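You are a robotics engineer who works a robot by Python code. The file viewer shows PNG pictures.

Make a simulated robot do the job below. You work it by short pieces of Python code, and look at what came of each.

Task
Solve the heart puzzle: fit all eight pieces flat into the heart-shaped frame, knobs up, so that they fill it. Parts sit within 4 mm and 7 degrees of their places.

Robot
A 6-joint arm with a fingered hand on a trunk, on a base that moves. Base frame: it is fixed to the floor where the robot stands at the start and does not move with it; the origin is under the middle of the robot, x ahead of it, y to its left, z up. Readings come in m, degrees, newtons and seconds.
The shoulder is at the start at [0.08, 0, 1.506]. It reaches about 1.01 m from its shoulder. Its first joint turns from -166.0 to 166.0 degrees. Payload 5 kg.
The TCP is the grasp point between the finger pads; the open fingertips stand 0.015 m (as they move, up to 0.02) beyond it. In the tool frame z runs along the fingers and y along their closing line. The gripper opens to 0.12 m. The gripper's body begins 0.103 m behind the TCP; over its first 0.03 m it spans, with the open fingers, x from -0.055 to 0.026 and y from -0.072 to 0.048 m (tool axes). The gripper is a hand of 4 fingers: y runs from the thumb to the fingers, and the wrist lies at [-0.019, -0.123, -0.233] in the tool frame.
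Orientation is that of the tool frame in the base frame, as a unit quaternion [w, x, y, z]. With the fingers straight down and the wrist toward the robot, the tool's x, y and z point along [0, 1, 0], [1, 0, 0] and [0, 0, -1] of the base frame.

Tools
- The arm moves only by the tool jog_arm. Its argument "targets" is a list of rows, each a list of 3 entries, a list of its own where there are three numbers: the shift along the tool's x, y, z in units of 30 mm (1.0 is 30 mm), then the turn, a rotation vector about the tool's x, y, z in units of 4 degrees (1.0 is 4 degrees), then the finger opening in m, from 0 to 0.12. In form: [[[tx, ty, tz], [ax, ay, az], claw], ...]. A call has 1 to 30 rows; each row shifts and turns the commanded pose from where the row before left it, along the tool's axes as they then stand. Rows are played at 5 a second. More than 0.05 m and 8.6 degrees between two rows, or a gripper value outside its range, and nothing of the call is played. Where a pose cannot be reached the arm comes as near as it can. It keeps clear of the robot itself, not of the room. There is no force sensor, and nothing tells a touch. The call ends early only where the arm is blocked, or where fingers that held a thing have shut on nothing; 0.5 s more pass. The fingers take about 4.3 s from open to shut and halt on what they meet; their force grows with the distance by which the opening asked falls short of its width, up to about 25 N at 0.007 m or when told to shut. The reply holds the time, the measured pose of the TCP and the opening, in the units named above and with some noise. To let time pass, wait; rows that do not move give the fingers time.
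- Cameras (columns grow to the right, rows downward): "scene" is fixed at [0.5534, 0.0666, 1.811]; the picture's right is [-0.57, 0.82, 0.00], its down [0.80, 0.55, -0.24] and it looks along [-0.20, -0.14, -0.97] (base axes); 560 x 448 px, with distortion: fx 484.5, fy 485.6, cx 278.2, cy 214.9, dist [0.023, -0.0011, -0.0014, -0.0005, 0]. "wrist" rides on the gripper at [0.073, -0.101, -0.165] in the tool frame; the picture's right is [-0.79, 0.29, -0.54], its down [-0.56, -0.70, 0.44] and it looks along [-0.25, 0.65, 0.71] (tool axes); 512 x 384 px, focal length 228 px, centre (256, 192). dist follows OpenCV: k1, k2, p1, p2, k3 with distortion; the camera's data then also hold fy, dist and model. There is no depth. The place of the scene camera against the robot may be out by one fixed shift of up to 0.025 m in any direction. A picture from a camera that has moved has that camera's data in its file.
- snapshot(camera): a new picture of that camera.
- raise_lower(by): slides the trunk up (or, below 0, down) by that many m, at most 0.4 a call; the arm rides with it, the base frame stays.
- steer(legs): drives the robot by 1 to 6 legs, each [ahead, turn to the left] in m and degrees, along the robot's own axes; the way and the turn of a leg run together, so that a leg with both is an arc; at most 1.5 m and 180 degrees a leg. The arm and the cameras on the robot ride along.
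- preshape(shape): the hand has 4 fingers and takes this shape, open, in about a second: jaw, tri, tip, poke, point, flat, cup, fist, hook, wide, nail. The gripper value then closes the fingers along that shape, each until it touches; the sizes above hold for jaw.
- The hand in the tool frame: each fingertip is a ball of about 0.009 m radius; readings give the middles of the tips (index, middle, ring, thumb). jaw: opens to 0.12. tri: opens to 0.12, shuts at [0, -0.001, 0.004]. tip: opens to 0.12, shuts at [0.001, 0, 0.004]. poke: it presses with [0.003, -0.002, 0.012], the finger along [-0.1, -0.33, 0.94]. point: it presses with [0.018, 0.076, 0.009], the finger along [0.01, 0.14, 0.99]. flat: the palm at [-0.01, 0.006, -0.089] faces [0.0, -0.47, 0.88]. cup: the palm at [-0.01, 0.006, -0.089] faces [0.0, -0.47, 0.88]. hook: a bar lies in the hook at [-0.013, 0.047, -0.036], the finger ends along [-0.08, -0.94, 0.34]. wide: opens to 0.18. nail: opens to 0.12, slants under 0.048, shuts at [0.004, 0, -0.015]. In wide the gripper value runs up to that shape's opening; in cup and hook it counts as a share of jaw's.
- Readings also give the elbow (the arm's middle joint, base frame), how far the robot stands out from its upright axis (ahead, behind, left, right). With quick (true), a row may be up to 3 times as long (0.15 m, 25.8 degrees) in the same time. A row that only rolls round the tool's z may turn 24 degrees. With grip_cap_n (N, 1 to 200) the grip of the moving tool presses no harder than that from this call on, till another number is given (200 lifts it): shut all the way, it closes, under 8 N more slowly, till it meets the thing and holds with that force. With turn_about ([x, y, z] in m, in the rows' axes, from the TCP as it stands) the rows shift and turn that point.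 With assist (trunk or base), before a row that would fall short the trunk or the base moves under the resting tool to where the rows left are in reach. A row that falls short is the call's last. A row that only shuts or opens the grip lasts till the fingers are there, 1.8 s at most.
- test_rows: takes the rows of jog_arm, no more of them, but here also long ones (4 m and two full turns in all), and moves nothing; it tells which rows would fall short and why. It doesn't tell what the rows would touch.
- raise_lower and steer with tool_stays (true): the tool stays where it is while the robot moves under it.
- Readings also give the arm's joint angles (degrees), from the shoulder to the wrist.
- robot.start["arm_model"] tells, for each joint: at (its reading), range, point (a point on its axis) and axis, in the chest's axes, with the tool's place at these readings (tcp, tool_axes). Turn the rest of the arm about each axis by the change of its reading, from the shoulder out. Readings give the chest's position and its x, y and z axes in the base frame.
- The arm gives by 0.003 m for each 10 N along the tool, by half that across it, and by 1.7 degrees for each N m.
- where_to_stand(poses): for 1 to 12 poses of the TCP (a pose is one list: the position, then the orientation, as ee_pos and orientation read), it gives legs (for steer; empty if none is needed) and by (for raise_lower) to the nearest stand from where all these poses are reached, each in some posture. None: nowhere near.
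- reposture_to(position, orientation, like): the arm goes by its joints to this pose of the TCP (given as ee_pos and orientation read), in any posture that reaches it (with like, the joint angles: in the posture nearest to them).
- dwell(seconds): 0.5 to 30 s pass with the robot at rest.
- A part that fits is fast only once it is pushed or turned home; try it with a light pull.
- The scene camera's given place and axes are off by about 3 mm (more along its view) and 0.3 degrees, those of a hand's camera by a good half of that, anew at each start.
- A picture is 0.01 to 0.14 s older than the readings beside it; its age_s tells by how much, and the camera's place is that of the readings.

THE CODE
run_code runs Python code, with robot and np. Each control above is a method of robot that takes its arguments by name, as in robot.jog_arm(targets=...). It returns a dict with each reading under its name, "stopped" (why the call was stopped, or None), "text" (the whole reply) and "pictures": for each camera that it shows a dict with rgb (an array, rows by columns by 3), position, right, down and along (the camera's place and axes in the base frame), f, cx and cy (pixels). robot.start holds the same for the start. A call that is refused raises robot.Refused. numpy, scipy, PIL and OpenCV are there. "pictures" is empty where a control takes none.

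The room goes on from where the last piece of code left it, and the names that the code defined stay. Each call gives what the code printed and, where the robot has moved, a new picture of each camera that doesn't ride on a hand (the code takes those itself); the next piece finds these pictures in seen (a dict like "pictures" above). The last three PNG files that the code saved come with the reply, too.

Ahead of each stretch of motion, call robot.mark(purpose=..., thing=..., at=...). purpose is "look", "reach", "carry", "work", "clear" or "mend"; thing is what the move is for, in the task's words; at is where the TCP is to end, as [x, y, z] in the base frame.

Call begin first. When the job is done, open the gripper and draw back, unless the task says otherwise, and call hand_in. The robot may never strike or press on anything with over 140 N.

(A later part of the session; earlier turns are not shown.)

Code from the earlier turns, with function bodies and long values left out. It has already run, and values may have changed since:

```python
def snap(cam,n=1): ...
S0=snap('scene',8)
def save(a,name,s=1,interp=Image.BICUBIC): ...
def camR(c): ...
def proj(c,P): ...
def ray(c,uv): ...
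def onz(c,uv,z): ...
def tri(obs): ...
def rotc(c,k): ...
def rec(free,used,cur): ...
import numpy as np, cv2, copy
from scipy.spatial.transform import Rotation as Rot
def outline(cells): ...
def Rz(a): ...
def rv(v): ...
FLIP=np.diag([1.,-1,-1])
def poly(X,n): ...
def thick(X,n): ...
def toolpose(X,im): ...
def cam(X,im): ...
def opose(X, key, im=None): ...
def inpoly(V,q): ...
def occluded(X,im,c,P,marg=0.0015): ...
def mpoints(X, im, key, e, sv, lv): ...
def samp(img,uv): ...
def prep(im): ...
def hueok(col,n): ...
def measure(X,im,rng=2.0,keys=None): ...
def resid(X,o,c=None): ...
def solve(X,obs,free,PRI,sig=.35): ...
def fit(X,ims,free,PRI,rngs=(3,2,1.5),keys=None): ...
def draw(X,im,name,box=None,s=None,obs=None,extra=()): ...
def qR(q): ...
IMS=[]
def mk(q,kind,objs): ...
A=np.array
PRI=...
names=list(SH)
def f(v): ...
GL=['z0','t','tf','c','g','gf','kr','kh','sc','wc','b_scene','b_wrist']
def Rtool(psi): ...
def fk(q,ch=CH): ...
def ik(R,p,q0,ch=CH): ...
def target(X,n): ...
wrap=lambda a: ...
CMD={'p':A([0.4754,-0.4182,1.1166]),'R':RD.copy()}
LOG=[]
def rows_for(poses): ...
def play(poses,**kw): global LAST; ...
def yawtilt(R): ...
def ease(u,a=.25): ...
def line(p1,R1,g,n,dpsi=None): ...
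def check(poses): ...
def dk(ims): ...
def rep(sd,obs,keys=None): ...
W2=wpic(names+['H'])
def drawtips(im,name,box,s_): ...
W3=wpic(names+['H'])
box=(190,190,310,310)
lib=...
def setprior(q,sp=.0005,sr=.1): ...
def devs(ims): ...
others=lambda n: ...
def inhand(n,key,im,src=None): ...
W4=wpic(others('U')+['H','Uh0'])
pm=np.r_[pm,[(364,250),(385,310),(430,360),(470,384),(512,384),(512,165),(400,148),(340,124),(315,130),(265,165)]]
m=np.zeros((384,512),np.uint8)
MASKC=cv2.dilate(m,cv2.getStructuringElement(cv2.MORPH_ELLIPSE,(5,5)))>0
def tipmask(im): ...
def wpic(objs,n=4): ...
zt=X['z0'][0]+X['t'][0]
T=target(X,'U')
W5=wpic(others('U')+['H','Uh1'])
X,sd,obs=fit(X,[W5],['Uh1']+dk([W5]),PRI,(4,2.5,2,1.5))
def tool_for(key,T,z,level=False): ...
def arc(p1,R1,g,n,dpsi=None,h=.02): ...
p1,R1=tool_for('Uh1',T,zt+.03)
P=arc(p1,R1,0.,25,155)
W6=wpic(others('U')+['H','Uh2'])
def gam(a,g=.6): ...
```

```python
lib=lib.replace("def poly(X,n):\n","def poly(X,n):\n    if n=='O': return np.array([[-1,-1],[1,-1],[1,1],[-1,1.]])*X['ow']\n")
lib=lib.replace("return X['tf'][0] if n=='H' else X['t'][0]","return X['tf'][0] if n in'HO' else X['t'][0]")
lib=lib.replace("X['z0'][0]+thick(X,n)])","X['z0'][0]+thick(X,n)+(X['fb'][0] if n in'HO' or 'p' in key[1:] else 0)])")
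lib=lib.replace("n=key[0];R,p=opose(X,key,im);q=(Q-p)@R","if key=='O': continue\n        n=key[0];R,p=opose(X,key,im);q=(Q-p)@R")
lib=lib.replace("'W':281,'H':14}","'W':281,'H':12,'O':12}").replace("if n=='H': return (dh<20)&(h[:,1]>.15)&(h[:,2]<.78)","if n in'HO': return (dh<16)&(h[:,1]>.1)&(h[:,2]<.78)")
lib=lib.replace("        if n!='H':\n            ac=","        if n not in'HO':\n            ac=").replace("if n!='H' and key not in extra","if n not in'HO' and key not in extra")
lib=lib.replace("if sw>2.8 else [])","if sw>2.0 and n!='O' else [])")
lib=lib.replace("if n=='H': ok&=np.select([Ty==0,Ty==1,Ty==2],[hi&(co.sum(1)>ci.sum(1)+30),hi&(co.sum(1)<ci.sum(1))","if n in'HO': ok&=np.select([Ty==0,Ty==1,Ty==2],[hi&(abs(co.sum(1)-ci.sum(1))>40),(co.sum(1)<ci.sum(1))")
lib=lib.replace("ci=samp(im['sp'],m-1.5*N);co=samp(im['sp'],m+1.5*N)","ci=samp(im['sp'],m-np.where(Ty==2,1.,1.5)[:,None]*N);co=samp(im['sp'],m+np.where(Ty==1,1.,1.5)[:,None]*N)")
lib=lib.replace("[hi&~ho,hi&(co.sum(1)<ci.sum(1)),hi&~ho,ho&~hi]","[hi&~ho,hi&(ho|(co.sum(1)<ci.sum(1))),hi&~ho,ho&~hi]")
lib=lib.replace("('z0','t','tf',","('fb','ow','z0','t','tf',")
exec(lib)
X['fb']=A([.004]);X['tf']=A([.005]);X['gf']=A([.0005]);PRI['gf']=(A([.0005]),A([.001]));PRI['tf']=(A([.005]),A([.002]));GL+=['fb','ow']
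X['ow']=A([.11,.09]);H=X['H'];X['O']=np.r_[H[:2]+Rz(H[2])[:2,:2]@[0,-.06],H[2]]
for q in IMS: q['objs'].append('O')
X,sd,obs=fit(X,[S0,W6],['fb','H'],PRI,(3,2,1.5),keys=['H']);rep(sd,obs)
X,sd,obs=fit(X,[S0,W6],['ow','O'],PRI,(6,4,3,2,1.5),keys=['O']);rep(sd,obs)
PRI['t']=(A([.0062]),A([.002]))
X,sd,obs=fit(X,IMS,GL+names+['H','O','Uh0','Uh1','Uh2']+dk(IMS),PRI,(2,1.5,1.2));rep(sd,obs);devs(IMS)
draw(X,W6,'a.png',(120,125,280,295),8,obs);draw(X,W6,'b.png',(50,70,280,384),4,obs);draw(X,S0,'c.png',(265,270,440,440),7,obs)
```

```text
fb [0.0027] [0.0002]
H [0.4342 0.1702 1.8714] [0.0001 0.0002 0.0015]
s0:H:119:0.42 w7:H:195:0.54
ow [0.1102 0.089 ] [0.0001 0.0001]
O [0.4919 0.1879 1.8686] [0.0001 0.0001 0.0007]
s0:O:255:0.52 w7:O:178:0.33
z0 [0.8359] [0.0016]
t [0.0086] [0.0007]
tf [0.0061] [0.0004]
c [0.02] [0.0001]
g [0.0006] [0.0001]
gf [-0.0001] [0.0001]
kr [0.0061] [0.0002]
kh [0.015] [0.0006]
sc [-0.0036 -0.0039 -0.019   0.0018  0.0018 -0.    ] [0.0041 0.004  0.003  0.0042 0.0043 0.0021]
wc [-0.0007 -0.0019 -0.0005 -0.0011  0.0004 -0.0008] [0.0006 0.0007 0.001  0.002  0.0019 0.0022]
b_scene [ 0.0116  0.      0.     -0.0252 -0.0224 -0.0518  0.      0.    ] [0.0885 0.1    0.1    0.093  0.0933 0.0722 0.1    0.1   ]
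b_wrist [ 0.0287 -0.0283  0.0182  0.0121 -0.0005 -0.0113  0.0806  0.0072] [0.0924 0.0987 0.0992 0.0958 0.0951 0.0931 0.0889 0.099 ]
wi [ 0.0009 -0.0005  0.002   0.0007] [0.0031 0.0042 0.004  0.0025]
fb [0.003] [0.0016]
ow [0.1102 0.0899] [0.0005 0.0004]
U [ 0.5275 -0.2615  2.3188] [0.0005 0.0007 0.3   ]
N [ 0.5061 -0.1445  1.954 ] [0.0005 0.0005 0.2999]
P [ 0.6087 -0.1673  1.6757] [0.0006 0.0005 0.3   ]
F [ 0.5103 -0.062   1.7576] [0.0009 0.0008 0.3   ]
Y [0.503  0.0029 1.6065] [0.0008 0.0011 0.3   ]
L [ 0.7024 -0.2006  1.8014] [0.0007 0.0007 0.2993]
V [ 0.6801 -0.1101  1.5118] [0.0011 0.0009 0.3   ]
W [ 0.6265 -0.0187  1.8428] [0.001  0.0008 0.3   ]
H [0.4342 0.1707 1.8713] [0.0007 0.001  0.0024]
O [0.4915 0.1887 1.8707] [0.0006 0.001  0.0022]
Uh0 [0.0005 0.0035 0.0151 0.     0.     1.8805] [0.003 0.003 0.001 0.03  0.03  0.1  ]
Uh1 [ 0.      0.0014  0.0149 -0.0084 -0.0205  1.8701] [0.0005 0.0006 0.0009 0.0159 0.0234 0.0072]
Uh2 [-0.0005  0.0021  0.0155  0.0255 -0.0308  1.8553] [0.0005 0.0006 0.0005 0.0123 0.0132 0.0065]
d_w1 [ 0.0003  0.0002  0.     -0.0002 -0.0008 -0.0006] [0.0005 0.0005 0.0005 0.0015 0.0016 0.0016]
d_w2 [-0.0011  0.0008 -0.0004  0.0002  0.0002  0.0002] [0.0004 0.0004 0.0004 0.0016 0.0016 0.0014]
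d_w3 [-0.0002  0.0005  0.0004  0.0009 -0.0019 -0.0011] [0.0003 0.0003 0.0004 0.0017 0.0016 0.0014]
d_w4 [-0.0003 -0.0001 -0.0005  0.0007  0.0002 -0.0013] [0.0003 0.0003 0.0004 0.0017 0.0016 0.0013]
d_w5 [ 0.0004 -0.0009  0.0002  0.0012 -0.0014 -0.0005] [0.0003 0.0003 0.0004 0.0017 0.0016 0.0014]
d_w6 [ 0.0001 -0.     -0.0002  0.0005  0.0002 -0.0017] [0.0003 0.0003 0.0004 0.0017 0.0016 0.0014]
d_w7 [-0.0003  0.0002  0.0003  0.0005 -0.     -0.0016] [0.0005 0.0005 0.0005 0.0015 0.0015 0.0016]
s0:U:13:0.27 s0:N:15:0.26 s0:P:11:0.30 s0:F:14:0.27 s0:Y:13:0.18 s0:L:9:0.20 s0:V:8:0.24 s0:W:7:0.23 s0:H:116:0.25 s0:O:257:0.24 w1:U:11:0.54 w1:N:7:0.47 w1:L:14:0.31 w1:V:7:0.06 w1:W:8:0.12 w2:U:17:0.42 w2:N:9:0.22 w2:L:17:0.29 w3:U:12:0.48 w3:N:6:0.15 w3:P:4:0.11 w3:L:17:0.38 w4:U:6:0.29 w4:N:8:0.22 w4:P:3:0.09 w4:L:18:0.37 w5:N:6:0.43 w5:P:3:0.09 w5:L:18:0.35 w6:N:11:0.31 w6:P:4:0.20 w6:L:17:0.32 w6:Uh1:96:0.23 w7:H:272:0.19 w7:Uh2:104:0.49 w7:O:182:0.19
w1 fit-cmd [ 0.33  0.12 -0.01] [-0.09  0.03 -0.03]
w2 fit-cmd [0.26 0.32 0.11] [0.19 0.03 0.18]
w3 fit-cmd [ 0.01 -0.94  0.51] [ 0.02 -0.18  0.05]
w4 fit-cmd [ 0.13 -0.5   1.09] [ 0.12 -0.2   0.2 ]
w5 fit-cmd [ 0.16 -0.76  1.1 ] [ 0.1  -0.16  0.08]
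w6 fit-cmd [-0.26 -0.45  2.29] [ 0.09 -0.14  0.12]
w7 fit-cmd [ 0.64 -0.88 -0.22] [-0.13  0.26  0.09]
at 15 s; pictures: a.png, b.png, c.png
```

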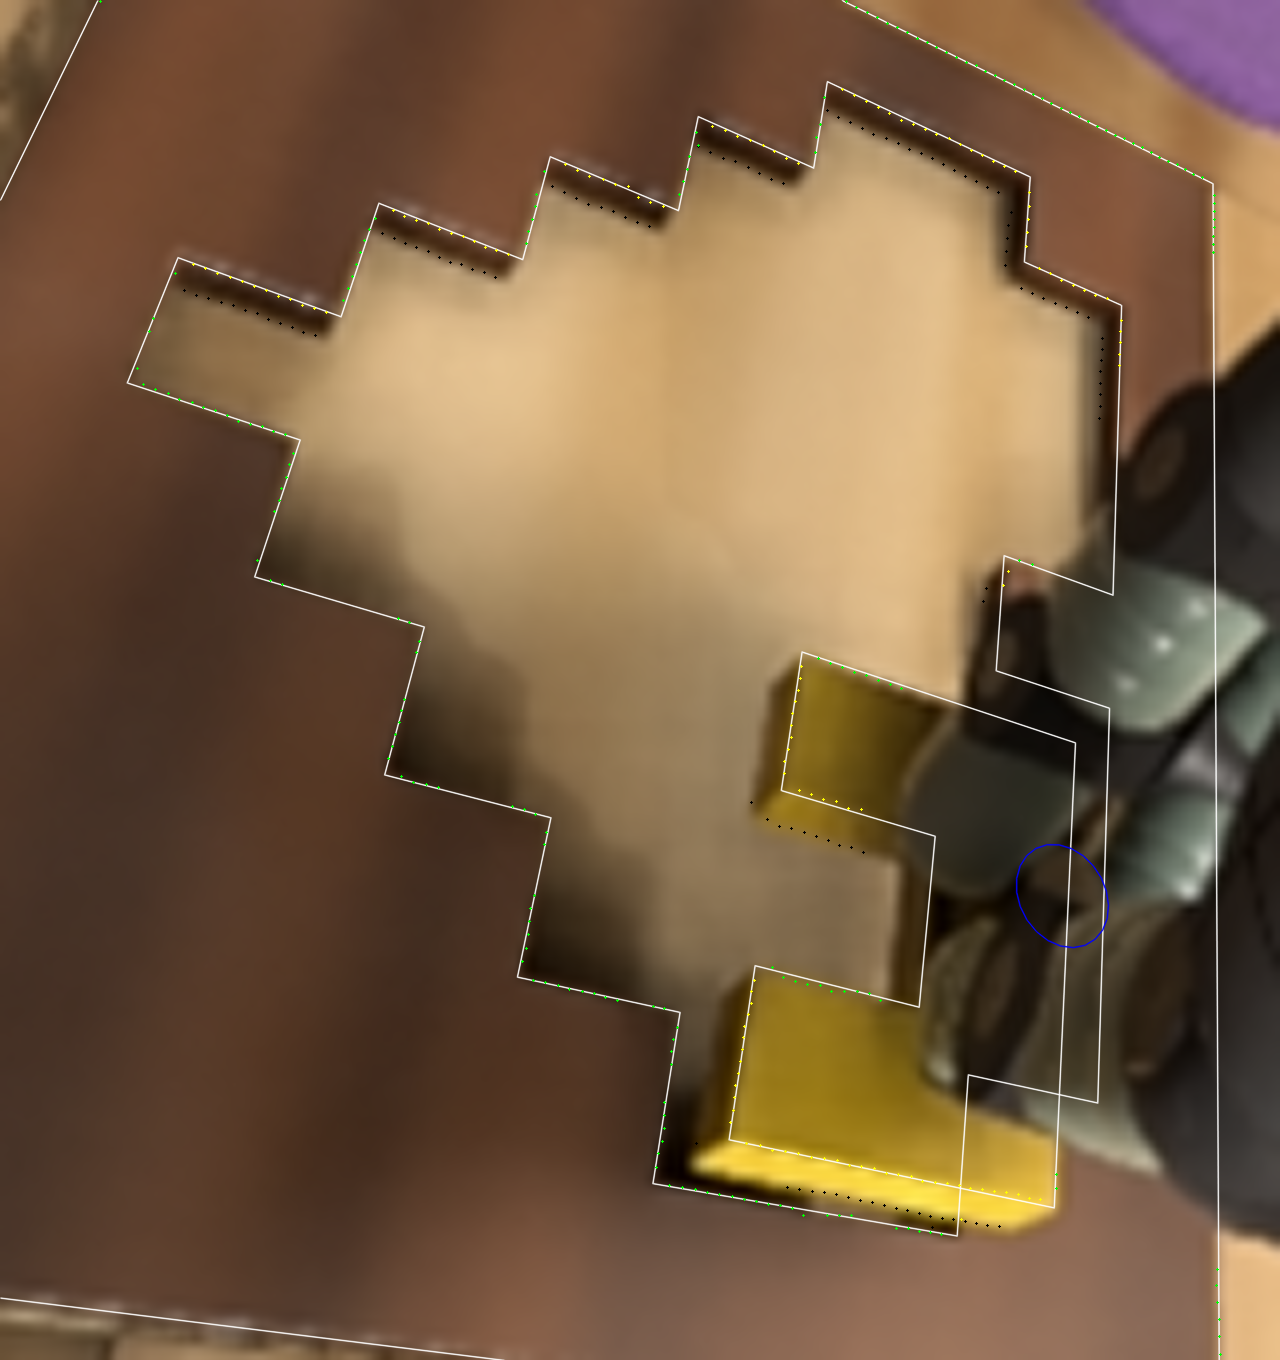

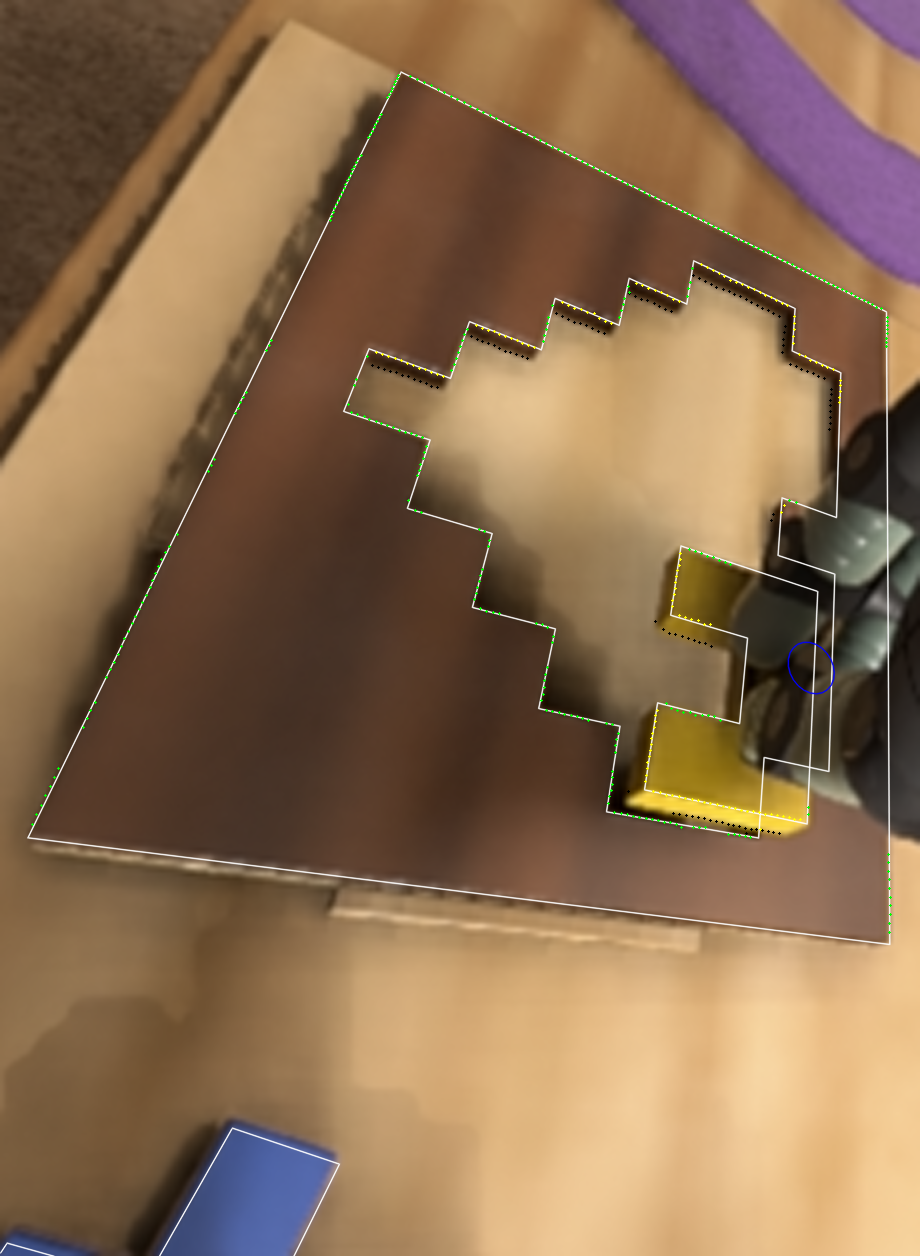

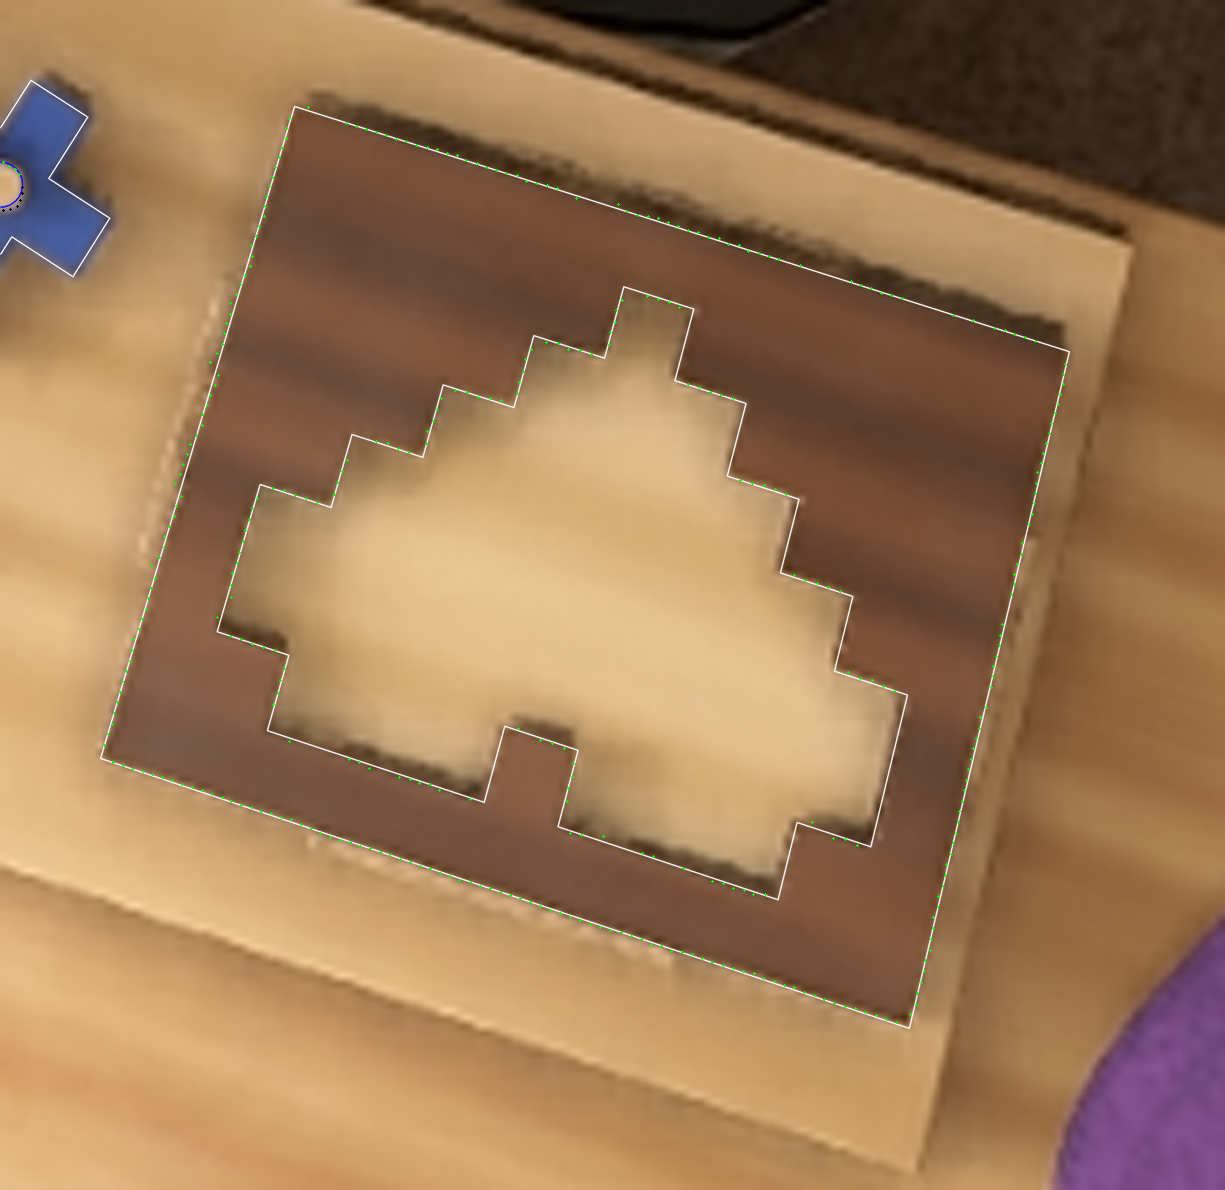

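```python
lib=lib.replace("        if n!='H': ins|=","        if n=='H': ins&=(abs(q[...,0])<.11)&(abs(q[...,1]+.06)<.09)\n        if n!='H': ins|=")
# in-hand pose turns about the grip point, 11 mm over the top face
lib=lib.replace("R,p=toolpose(X,im); return R@rv([v[3],v[4],0])@FLIP@Rz(v[5]),p+R@v[:3]","R,p=toolpose(X,im); Tl=rv([v[3],v[4],0]); return R@Tl@FLIP@Rz(v[5]),p+R@(v[:3]+Tl@[0,0,.011]-[0,0,.011])")
exec(lib)
zt=X['z0'][0]+X['t'][0];zf=X['z0'][0]+X['fb'][0]
X['t']=A([.0095]);X['z0']=A([zt-.0095]);X['fb']=zf-X['z0'];PRI['t']=(A([.009]),A([.003]))
# the piece still lay on the board in W4
X['Ub']=X['U'].copy();W4['objs']=[k if k!='Uh0' else 'Ub' for k in W4['objs']]
X,sd,obs=fit(X,IMS,GL+names+['H','O','Ub','Uh1','Uh2']+dk(IMS),PRI,(2.5,2,1.5,1.2))
inhand('U','Uh0',W4,'Ub');print(X['Uh0'])
HP=A([.0004,.0004,.0003,.04,.04,.1])
PRI['Uh1']=PRI['Uh2']=(X['Uh0'].copy(),HP)
X,sd,obs=fit(X,IMS,GL+names+['H','O','Ub','Uh1','Uh2']+dk(IMS),PRI,(1.5,1.2));rep(sd,obs);devs(IMS)
draw(X,W6,'a.png',(185,195,275,290),14,obs);draw(X,W5,'b.png',(185,195,275,290),14,obs);draw(X,W5,'c.png',(0,90,150,290),7,obs)
```

```text
[0.0002 0.0011 0.0143 0.     0.     1.8641]
z0 [0.8352] [0.0009]
t [0.0083] [0.0005]
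tf [0.006] [0.0004]
c [0.0199] [0.]
g [0.0005] [0.]
gf [-0.0001] [0.0001]
kr [0.0061] [0.0001]
kh [0.0152] [0.0003]
sc [-0.0063 -0.0038 -0.0215  0.0012 -0.0007 -0.0004] [0.0034 0.0028 0.0016 0.0029 0.0036 0.0015]
wc [-0.0004 -0.0021 -0.0004  0.0008 -0.0043  0.0013] [0.0004 0.0005 0.0008 0.0017 0.0015 0.0018]
b_scene [-0.0197  0.      0.     -0.0209 -0.0219 -0.0784  0.      0.    ] [0.0471 0.1    0.1    0.0837 0.0901 0.0653 0.1    0.1   ]
b_wrist [ 0.0493  0.0535 -0.0056  0.0076 -0.0117  0.0092  0.0657  0.0077] [0.0543 0.0631 0.0976 0.0928 0.0866 0.092  0.0876 0.099 ]
wi [ 0.0019  0.0038  0.0091 -0.0015] [0.0025 0.0038 0.0031 0.0013]
fb [0.0046] [0.0009]
ow [0.1099 0.0895] [0.0003 0.0002]
U [ 0.5272 -0.2616  2.3194] [0.0003 0.0004 0.0031]
N [ 0.5052 -0.144   1.955 ] [0.0003 0.0003 0.0029]
P [ 0.6086 -0.1674  1.6737] [0.0003 0.0003 0.0022]
F [ 0.5099 -0.0627  1.7572] [0.0004 0.0004 0.0105]
Y [0.5025 0.0029 1.6071] [0.0004 0.0004 0.0049]
L [ 0.702  -0.2003  1.8123] [0.0004 0.0004 0.0021]
V [ 0.6795 -0.1101  1.5103] [0.0004 0.0004 0.0062]
W [ 0.6263 -0.0185  1.8388] [0.0004 0.0004 0.0069]
H [0.4344 0.17   1.8714] [0.0005 0.0006 0.0019]
O [0.4917 0.1877 1.8704] [0.0006 0.0006 0.0018]
Ub [ 0.5261 -0.2615  2.3027] [0.0003 0.0004 0.0052]
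Uh1 [ 0.0003  0.0009  0.0143 -0.0004 -0.0155  1.8697] [0.0003 0.0003 0.0003 0.0133 0.0178 0.0063]
Uh2 [ 0.0001  0.0016  0.0143  0.0425 -0.0386  1.847 ] [0.0003 0.0003 0.0003 0.0137 0.0164 0.0065]
d_w1 [ 0.0005  0.0003  0.0002  0.0017 -0.0011  0.0001] [0.0004 0.0004 0.0005 0.0013 0.0014 0.0011]
d_w2 [-0.0011  0.0008 -0.0002  0.0008  0.0015 -0.0007] [0.0003 0.0003 0.0004 0.0015 0.0013 0.0009]
d_w3 [-0.0002  0.0006  0.0002  0.0008 -0.0015 -0.0018] [0.0002 0.0002 0.0003 0.0015 0.0011 0.0008]
d_w4 [-0.0004 -0.0001 -0.0005  0.0003  0.0011 -0.002 ] [0.0002 0.0002 0.0003 0.0015 0.001  0.0008]
d_w5 [ 0.0004 -0.0011  0.0002  0.0008 -0.0004  0.0003] [0.0002 0.0002 0.0003 0.0015 0.0011 0.0008]
d_w6 [ 0.0002 -0.     -0.0005 -0.0006  0.0017 -0.0018] [0.0002 0.0002 0.0003 0.0016 0.0012 0.0008]
d_w7 [-0.0004  0.0002  0.0004  0.0011  0.0016 -0.0012] [0.0005 0.0005 0.0005 0.0013 0.0013 0.0013]
s0:U:40:0.22 s0:N:43:0.32 s0:P:24:0.25 s0:F:53:0.20 s0:Y:73:0.30 s0:L:43:0.26 s0:V:39:0.23 s0:W:51:0.26 s0:H:119:0.26 s0:O:258:0.24 w1:U:53:0.31 w1:N:109:0.12 w1:P:28:0.24 w1:L:48:0.39 w1:V:73:0.18 w1:W:60:0.12 w2:U:117:0.23 w2:N:63:0.24 w2:P:92:0.18 w2:L:84:0.39 w2:V:10:0.17 w3:U:112:0.27 w3:N:39:0.36 w3:P:101:0.16 w3:L:178:0.30 w4:U:88:0.22 w4:N:50:0.41 w4:P:128:0.19 w4:L:192:0.31 w5:N:48:0.29 w5:P:127:0.21 w5:L:194:0.28 w5:Ub:85:0.23 w6:N:51:0.38 w6:P:97:0.15 w6:L:178:0.27 w6:Uh1:95:0.22 w7:Y:39:0.20 w7:H:273:0.19 w7:Uh2:104:0.51 w7:O:180:0.21
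w1 fit-cmd [0.52 0.29 0.14] [0.02 0.02 0.01]
w2 fit-cmd [0.23 0.3  0.33] [0.23 0.1  0.13]
w3 fit-cmd [-0.03 -0.84  0.35] [ 0.01 -0.16  0.01]
w4 fit-cmd [-0.05 -0.51  1.05] [ 0.1  -0.14  0.15]
w5 fit-cmd [ 0.15 -0.97  1.1 ] [ 0.07 -0.1   0.13]
w6 fit-cmd [-0.13 -0.45  1.99] [ 0.03 -0.06  0.12]
w7 fit-cmd [ 0.58 -0.91 -0.09] [-0.09  0.35  0.11]
at 15 s; pictures: a.png, b.png, c.png
```

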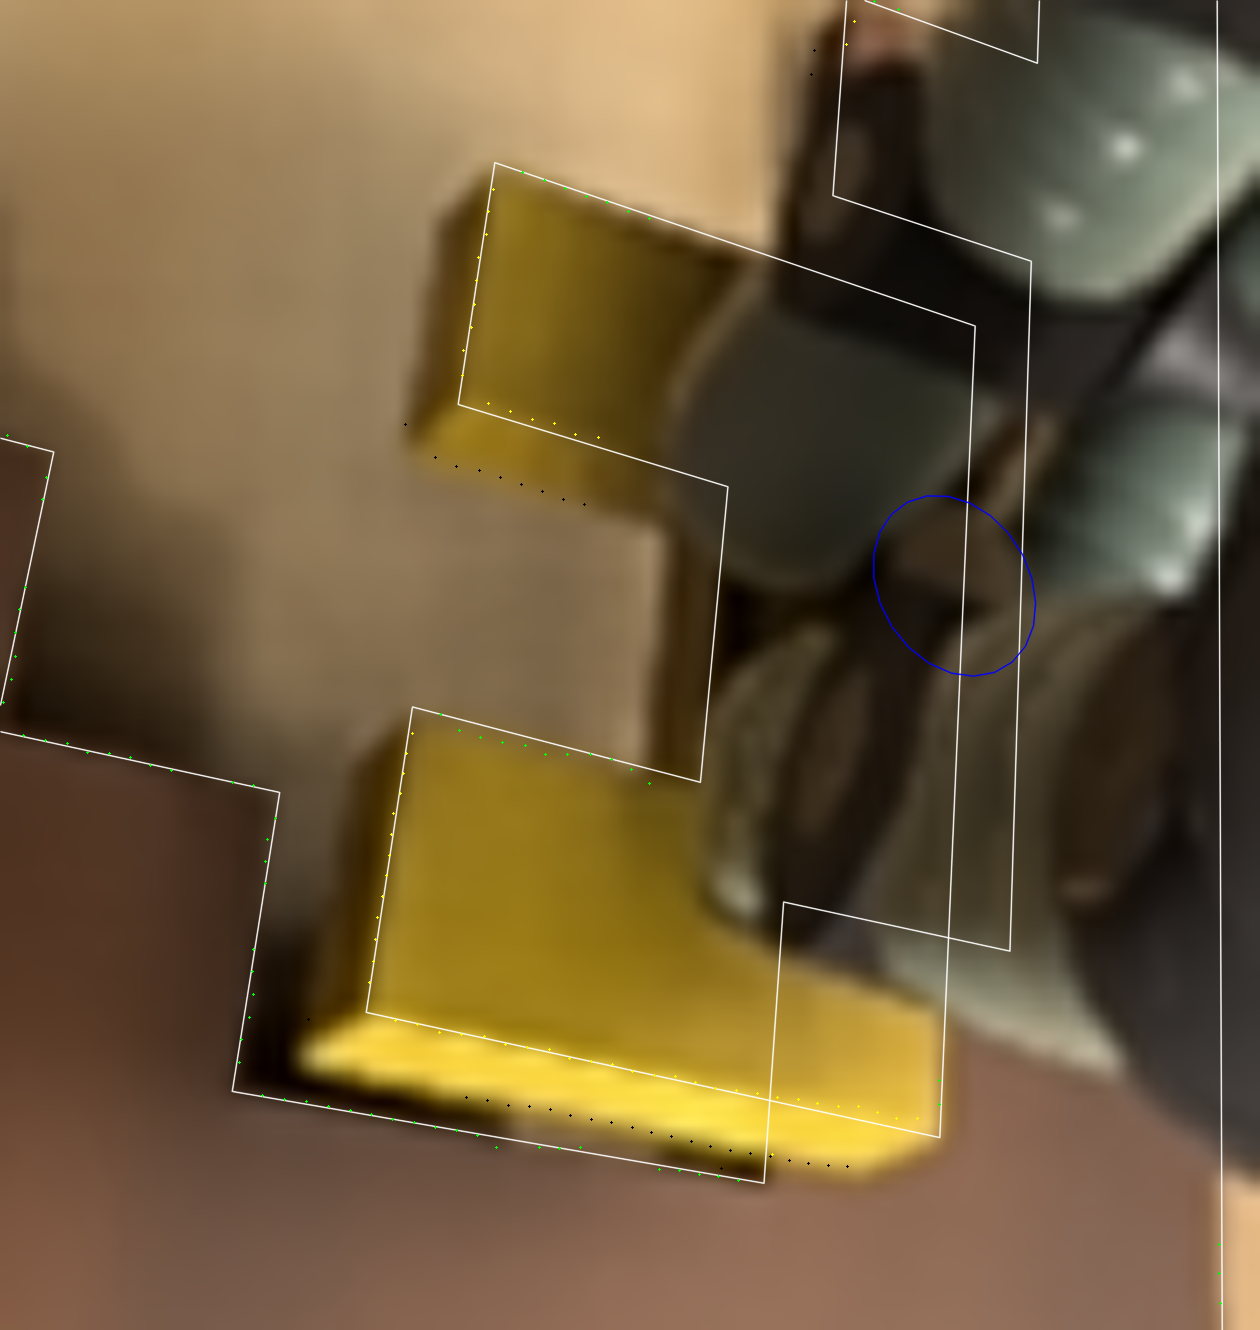

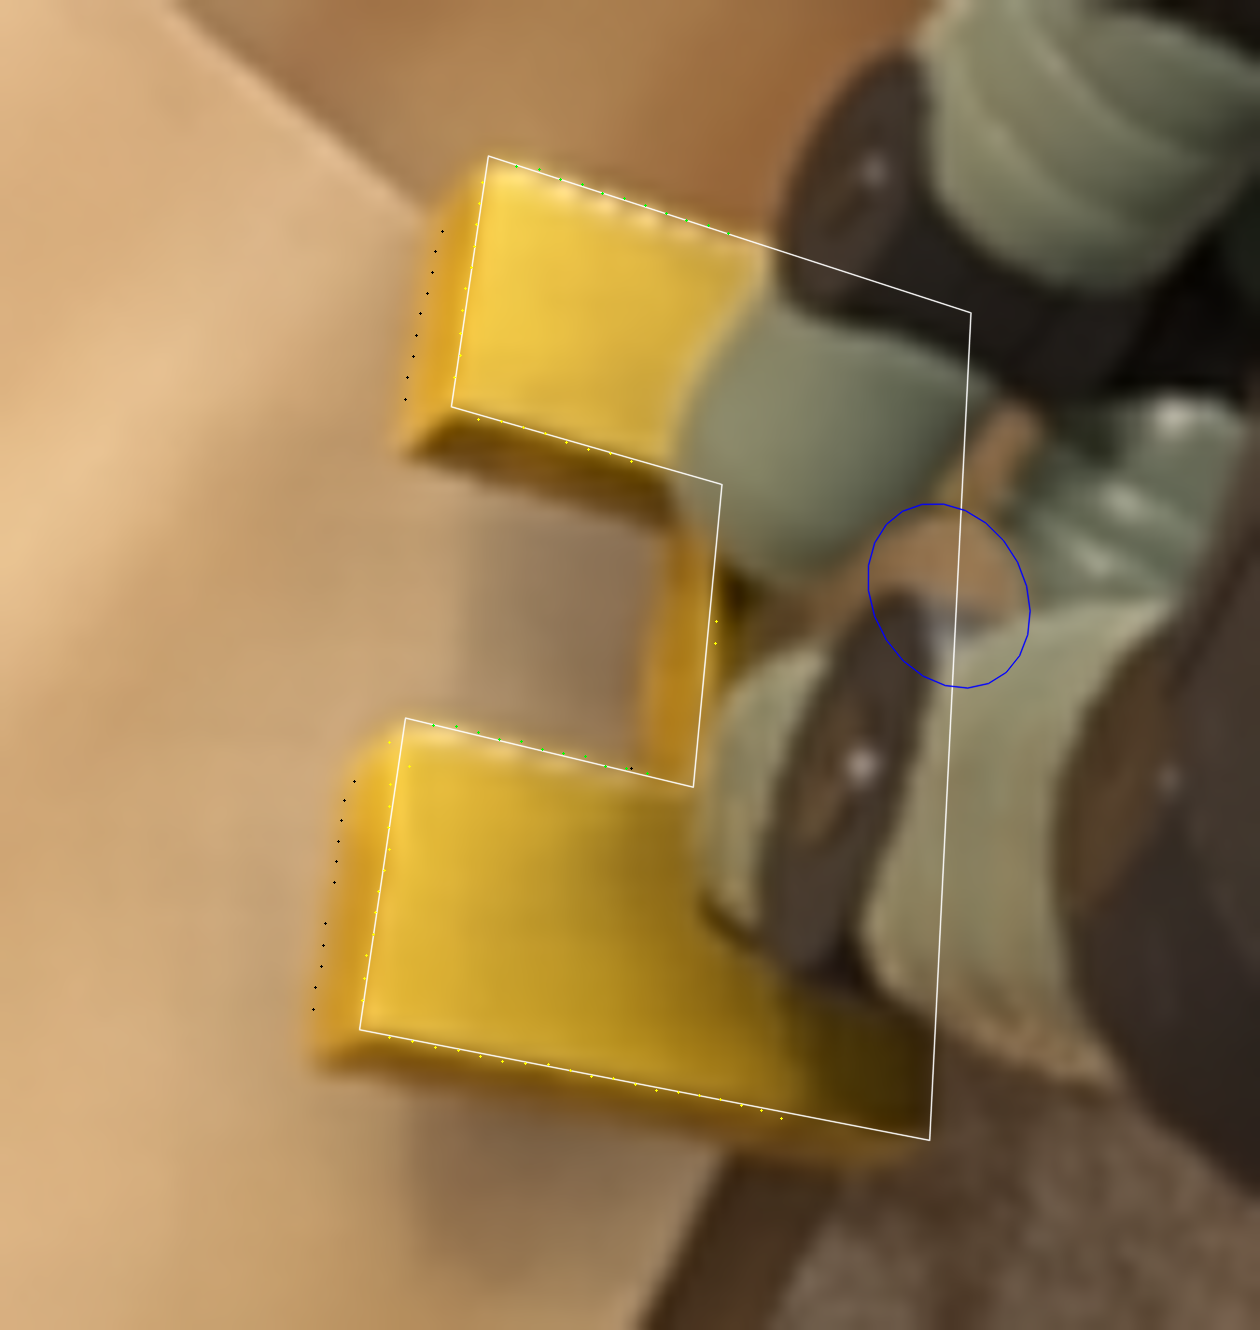

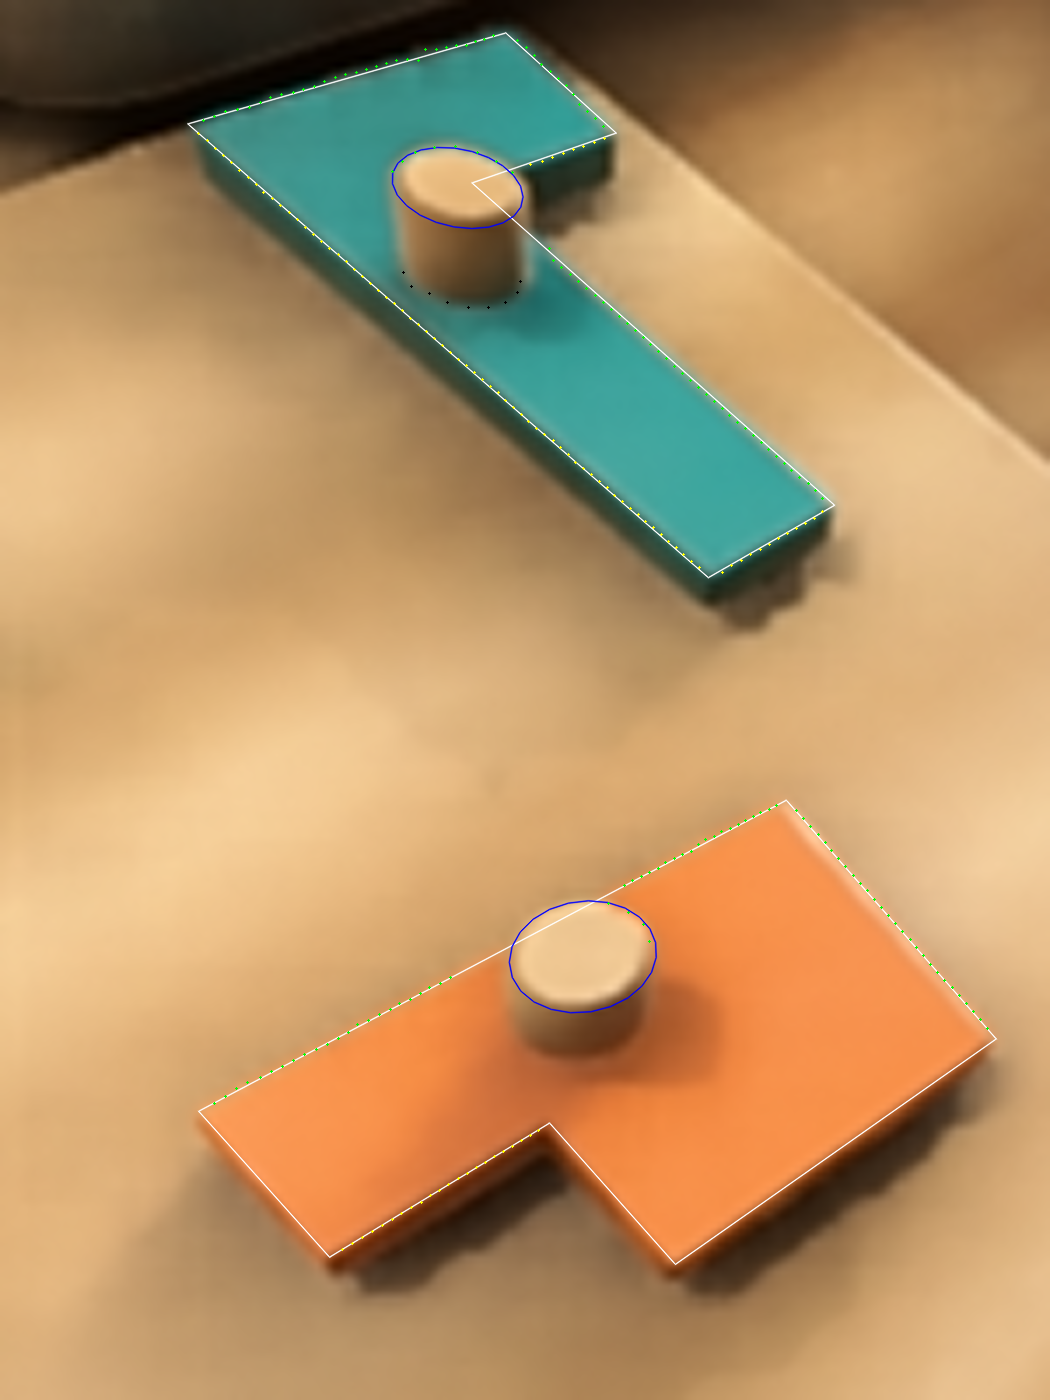

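```python
lib=lib.replace("WT=np.array([1,1,.5,.7,.5])","WT=np.array([1,.6,.7,.7,.5])");exec(lib)
PRI['c']=(A([.02]),A([.00002]));PRI['t']=(A([.008]),A([.0003]));PRI['tf']=(A([.006]),A([.0003]))
W6['objs']=[k if k!='Uh2' else 'Uh1' for k in W6['objs']]
PRI['Uh1']=(X['Uh0'].copy(),A([.0004,.0004,.0003,.015,.015,.05]))
X,sd,obs=fit(X,IMS,GL+names+['H','O','Ub','Uh1']+dk(IMS),PRI,(1.5,1.2));inhand('U','Uh0',W4,'Ub');PRI['Uh1']=(X['Uh0'].copy(),PRI['Uh1'][1])
X,sd,obs=fit(X,IMS,GL+names+['H','O','Ub','Uh1']+dk(IMS),PRI,(1.2,));rep(sd,[],['z0','fb','t','tf','g','gf','Uh1']);print(X['Uh0'])
def zseat(): return X['z0'][0]+X['fb'][0]+X['t'][0]
def perr(key,im=None,show=True):
    n=key[0];R,p=opose(X,key,im);T=target(X,n);RH=Rz(X['H'][2]);pb=p+R@[0,0,-X['t'][0]]
    d=RH.T@(pb-np.r_[T[:2],zseat()-X['t'][0]])*1e3;w=np.degrees(RH.T@Rot.from_matrix(R@Rz(T[2]).T).as_rotvec())
    if show: print(key,'offset mm (heart x,y,up)',d.round(2),'tilt x,y / yaw deg',w.round(2))
    return d,w
def goal(key,im,dx=0,dy=0,dz=0,yaw=0,tilt=None):
    # command that brings the held piece to this offset (mm, heart axes) from its place; tilt None keeps the tilt
    d,w=perr(key,im,False);RH=Rz(X['H'][2]);R,p=opose(X,key,im);pb=p+R@[0,0,-X['t'][0]];Rt,pt=toolpose(X,im)
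    dw=A([0,0,yaw-w[2]])
    if tilt is not None: dw[:2]=A(tilt)-w[:2]
    dR=rv(RH@np.radians(dw));pb2=pb+RH@(A([dx,dy,dz])-d)*1e-3
    return CMD['p']+(pb2+dR@(pt-pb))-pt,dR@CMD['R']
perr('Uh1',W6)
p1,R1=goal('Uh1',W6,1.2,0,8.5)
r=play(line(p1,R1,0.,4))
W7=wpic(others('U')+['H','O','Uh1'],6)
X,sd,obs=fit(X,[W7],dk([W7]),PRI,(3,2,1.5))
X,sd,obs=fit(X,IMS,GL+names+['H','O','Ub','Uh1']+dk(IMS),PRI,(1.2,));rep(sd,[o for o in obs if o['im'] is W7],['z0','fb','t','tf','g','gf','Uh1']);perr('Uh1',W7);devs([W6,W7])
draw(X,W7,'a.png',(185,195,275,290),14,obs)
```

```text
z0 [0.8333] [0.0008]
fb [0.0043] [0.0007]
t [0.0081] [0.0002]
tf [0.0061] [0.0002]
g [0.0005] [0.]
gf [-0.0001] [0.0001]
Uh1 [-0.0001  0.0016  0.0159  0.0151 -0.0083  1.8637] [0.0003 0.0003 0.0003 0.0089 0.0108 0.0056]

[-0.      0.0018  0.0159  0.      0.      1.8618]
Uh1 offset mm (heart x,y,up) [-3.51  3.   26.73] tilt x,y / yaw deg [ 0.14  0.94 -0.92]
t 16.7 stopped None pos [0.5461, 0.1439, 0.8709] err mm [-0.4 -0.2  0.6] deg [ 0.11 -0.11  0.04] gap 0.0 
 tips [[0.0115, 0.0067, 0.0047], [-0.0122, 0.0079, 0.005], [-0.033, -0.0066, -0.0763], [0.0003, -0.0122, 0.0049]] q [-2.3, 15.4, 0.0, 77.7, 37.1, -91.2, -86.7]
z0 [0.833] [0.0007]
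fb [0.0048] [0.0006]
t [0.0082] [0.0002]
tf [0.0061] [0.0002]
g [0.0005] [0.]
gf [-0.0001] [0.0001]
Uh1 [-0.0001  0.0015  0.0159  0.023  -0.0119  1.8608] [0.0003 0.0003 0.0003 0.0078 0.009  0.0047]
w8:Y:8:0.07 w8:H:273:0.18 w8:O:214:0.19 w8:Uh1:96:0.32
Uh1 offset mm (heart x,y,up) [ 0.95 -0.05  9.06] tilt x,y / yaw deg [-0.45  1.34 -0.1 ]
w7 fit-cmd [ 0.37 -0.82  0.27] [-0.06  0.32  0.09]
w8 fit-cmd [ 0.19 -0.93  0.72] [ 0.16 -0.13  0.2 ]
at 17 s; pictures: scene, a.png
```

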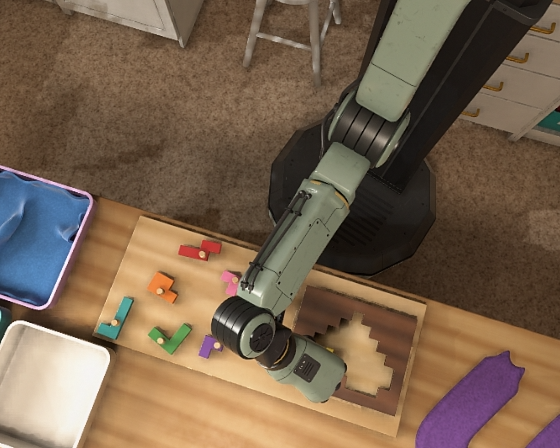

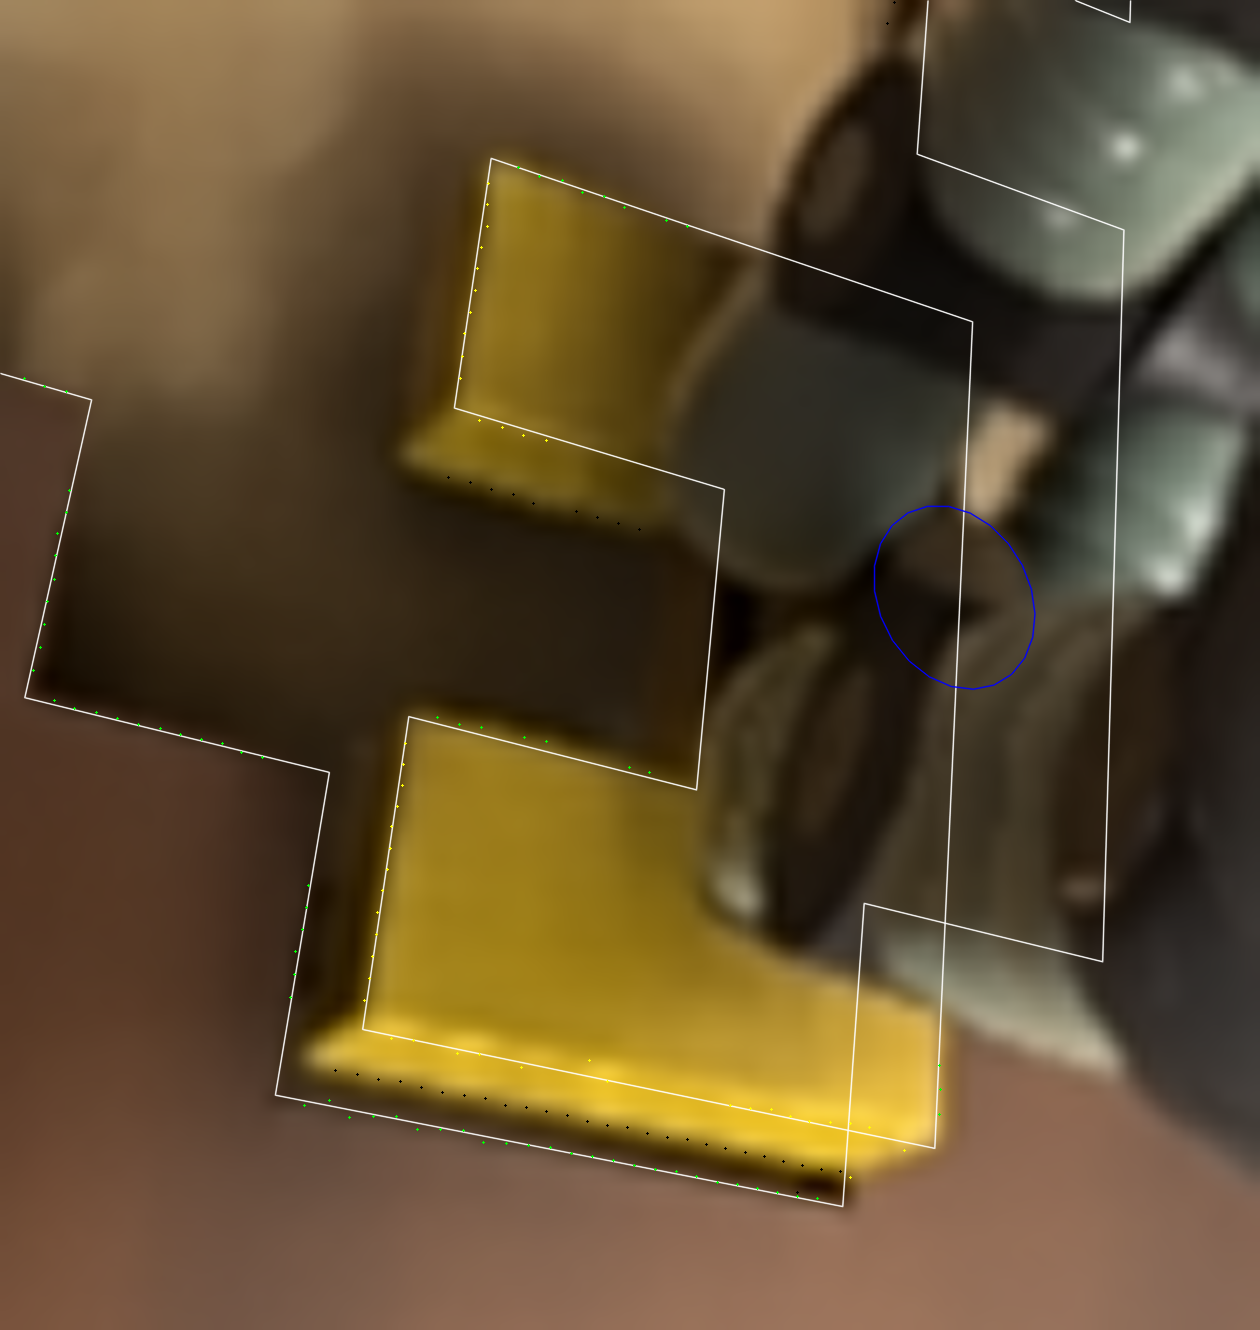

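```python
p1,R1=goal('Uh1',W7,0.9,0,2.5)
r=play(line(p1,R1,0.,4))
X['Uh3']=X['Uh1'].copy();PRI['Uh3']=(X['Uh1'].copy(),A([.0005,.0005,.0005,.05,.05,.05]))
W8=wpic(others('U')+['H','O','Uh3'],6)
X,sd,obs=fit(X,[W8],dk([W8])+['Uh3'],PRI,(3,2,1.5));rep(sd,obs);perr('Uh3',W8);devs([W8])
draw(X,W8,'a.png',(185,195,275,290),14,obs)
```

```text
t 17.7 stopped None pos [0.5462, 0.1428, 0.8654] err mm [-0.3 -1.2  1.7] deg [ 0.11  0.   -0.06] gap 0.0 
 tips [[0.0115, 0.0067, 0.0047], [-0.0122, 0.0079, 0.005], [-0.033, -0.0066, -0.0763], [0.0003, -0.0122, 0.0049]] q [-2.4, 15.4, 0.0, 76.7, 37.1, -90.4, -87.1]
d_w9 [-0.0003 -0.0001 -0.0007 -0.0011  0.001  -0.0004] [0.0001 0.0001 0.0001 0.0008 0.001  0.0005]
Uh3 [-0.0001  0.0017  0.0158  0.0349 -0.0176  1.8567] [0.0002 0.0002 0.0004 0.0133 0.0178 0.0077]
w9:Y:6:0.13 w9:H:265:0.22 w9:O:218:0.22 w9:Uh3:111:0.26
Uh3 offset mm (heart x,y,up) [1.3  0.57 2.81] tilt x,y / yaw deg [-0.39  2.1  -0.47]
w9 fit-cmd [-0.45 -0.62  0.94] [ 0.1   0.03 -0.04]
at 18 s; pictures: scene, a.png
```

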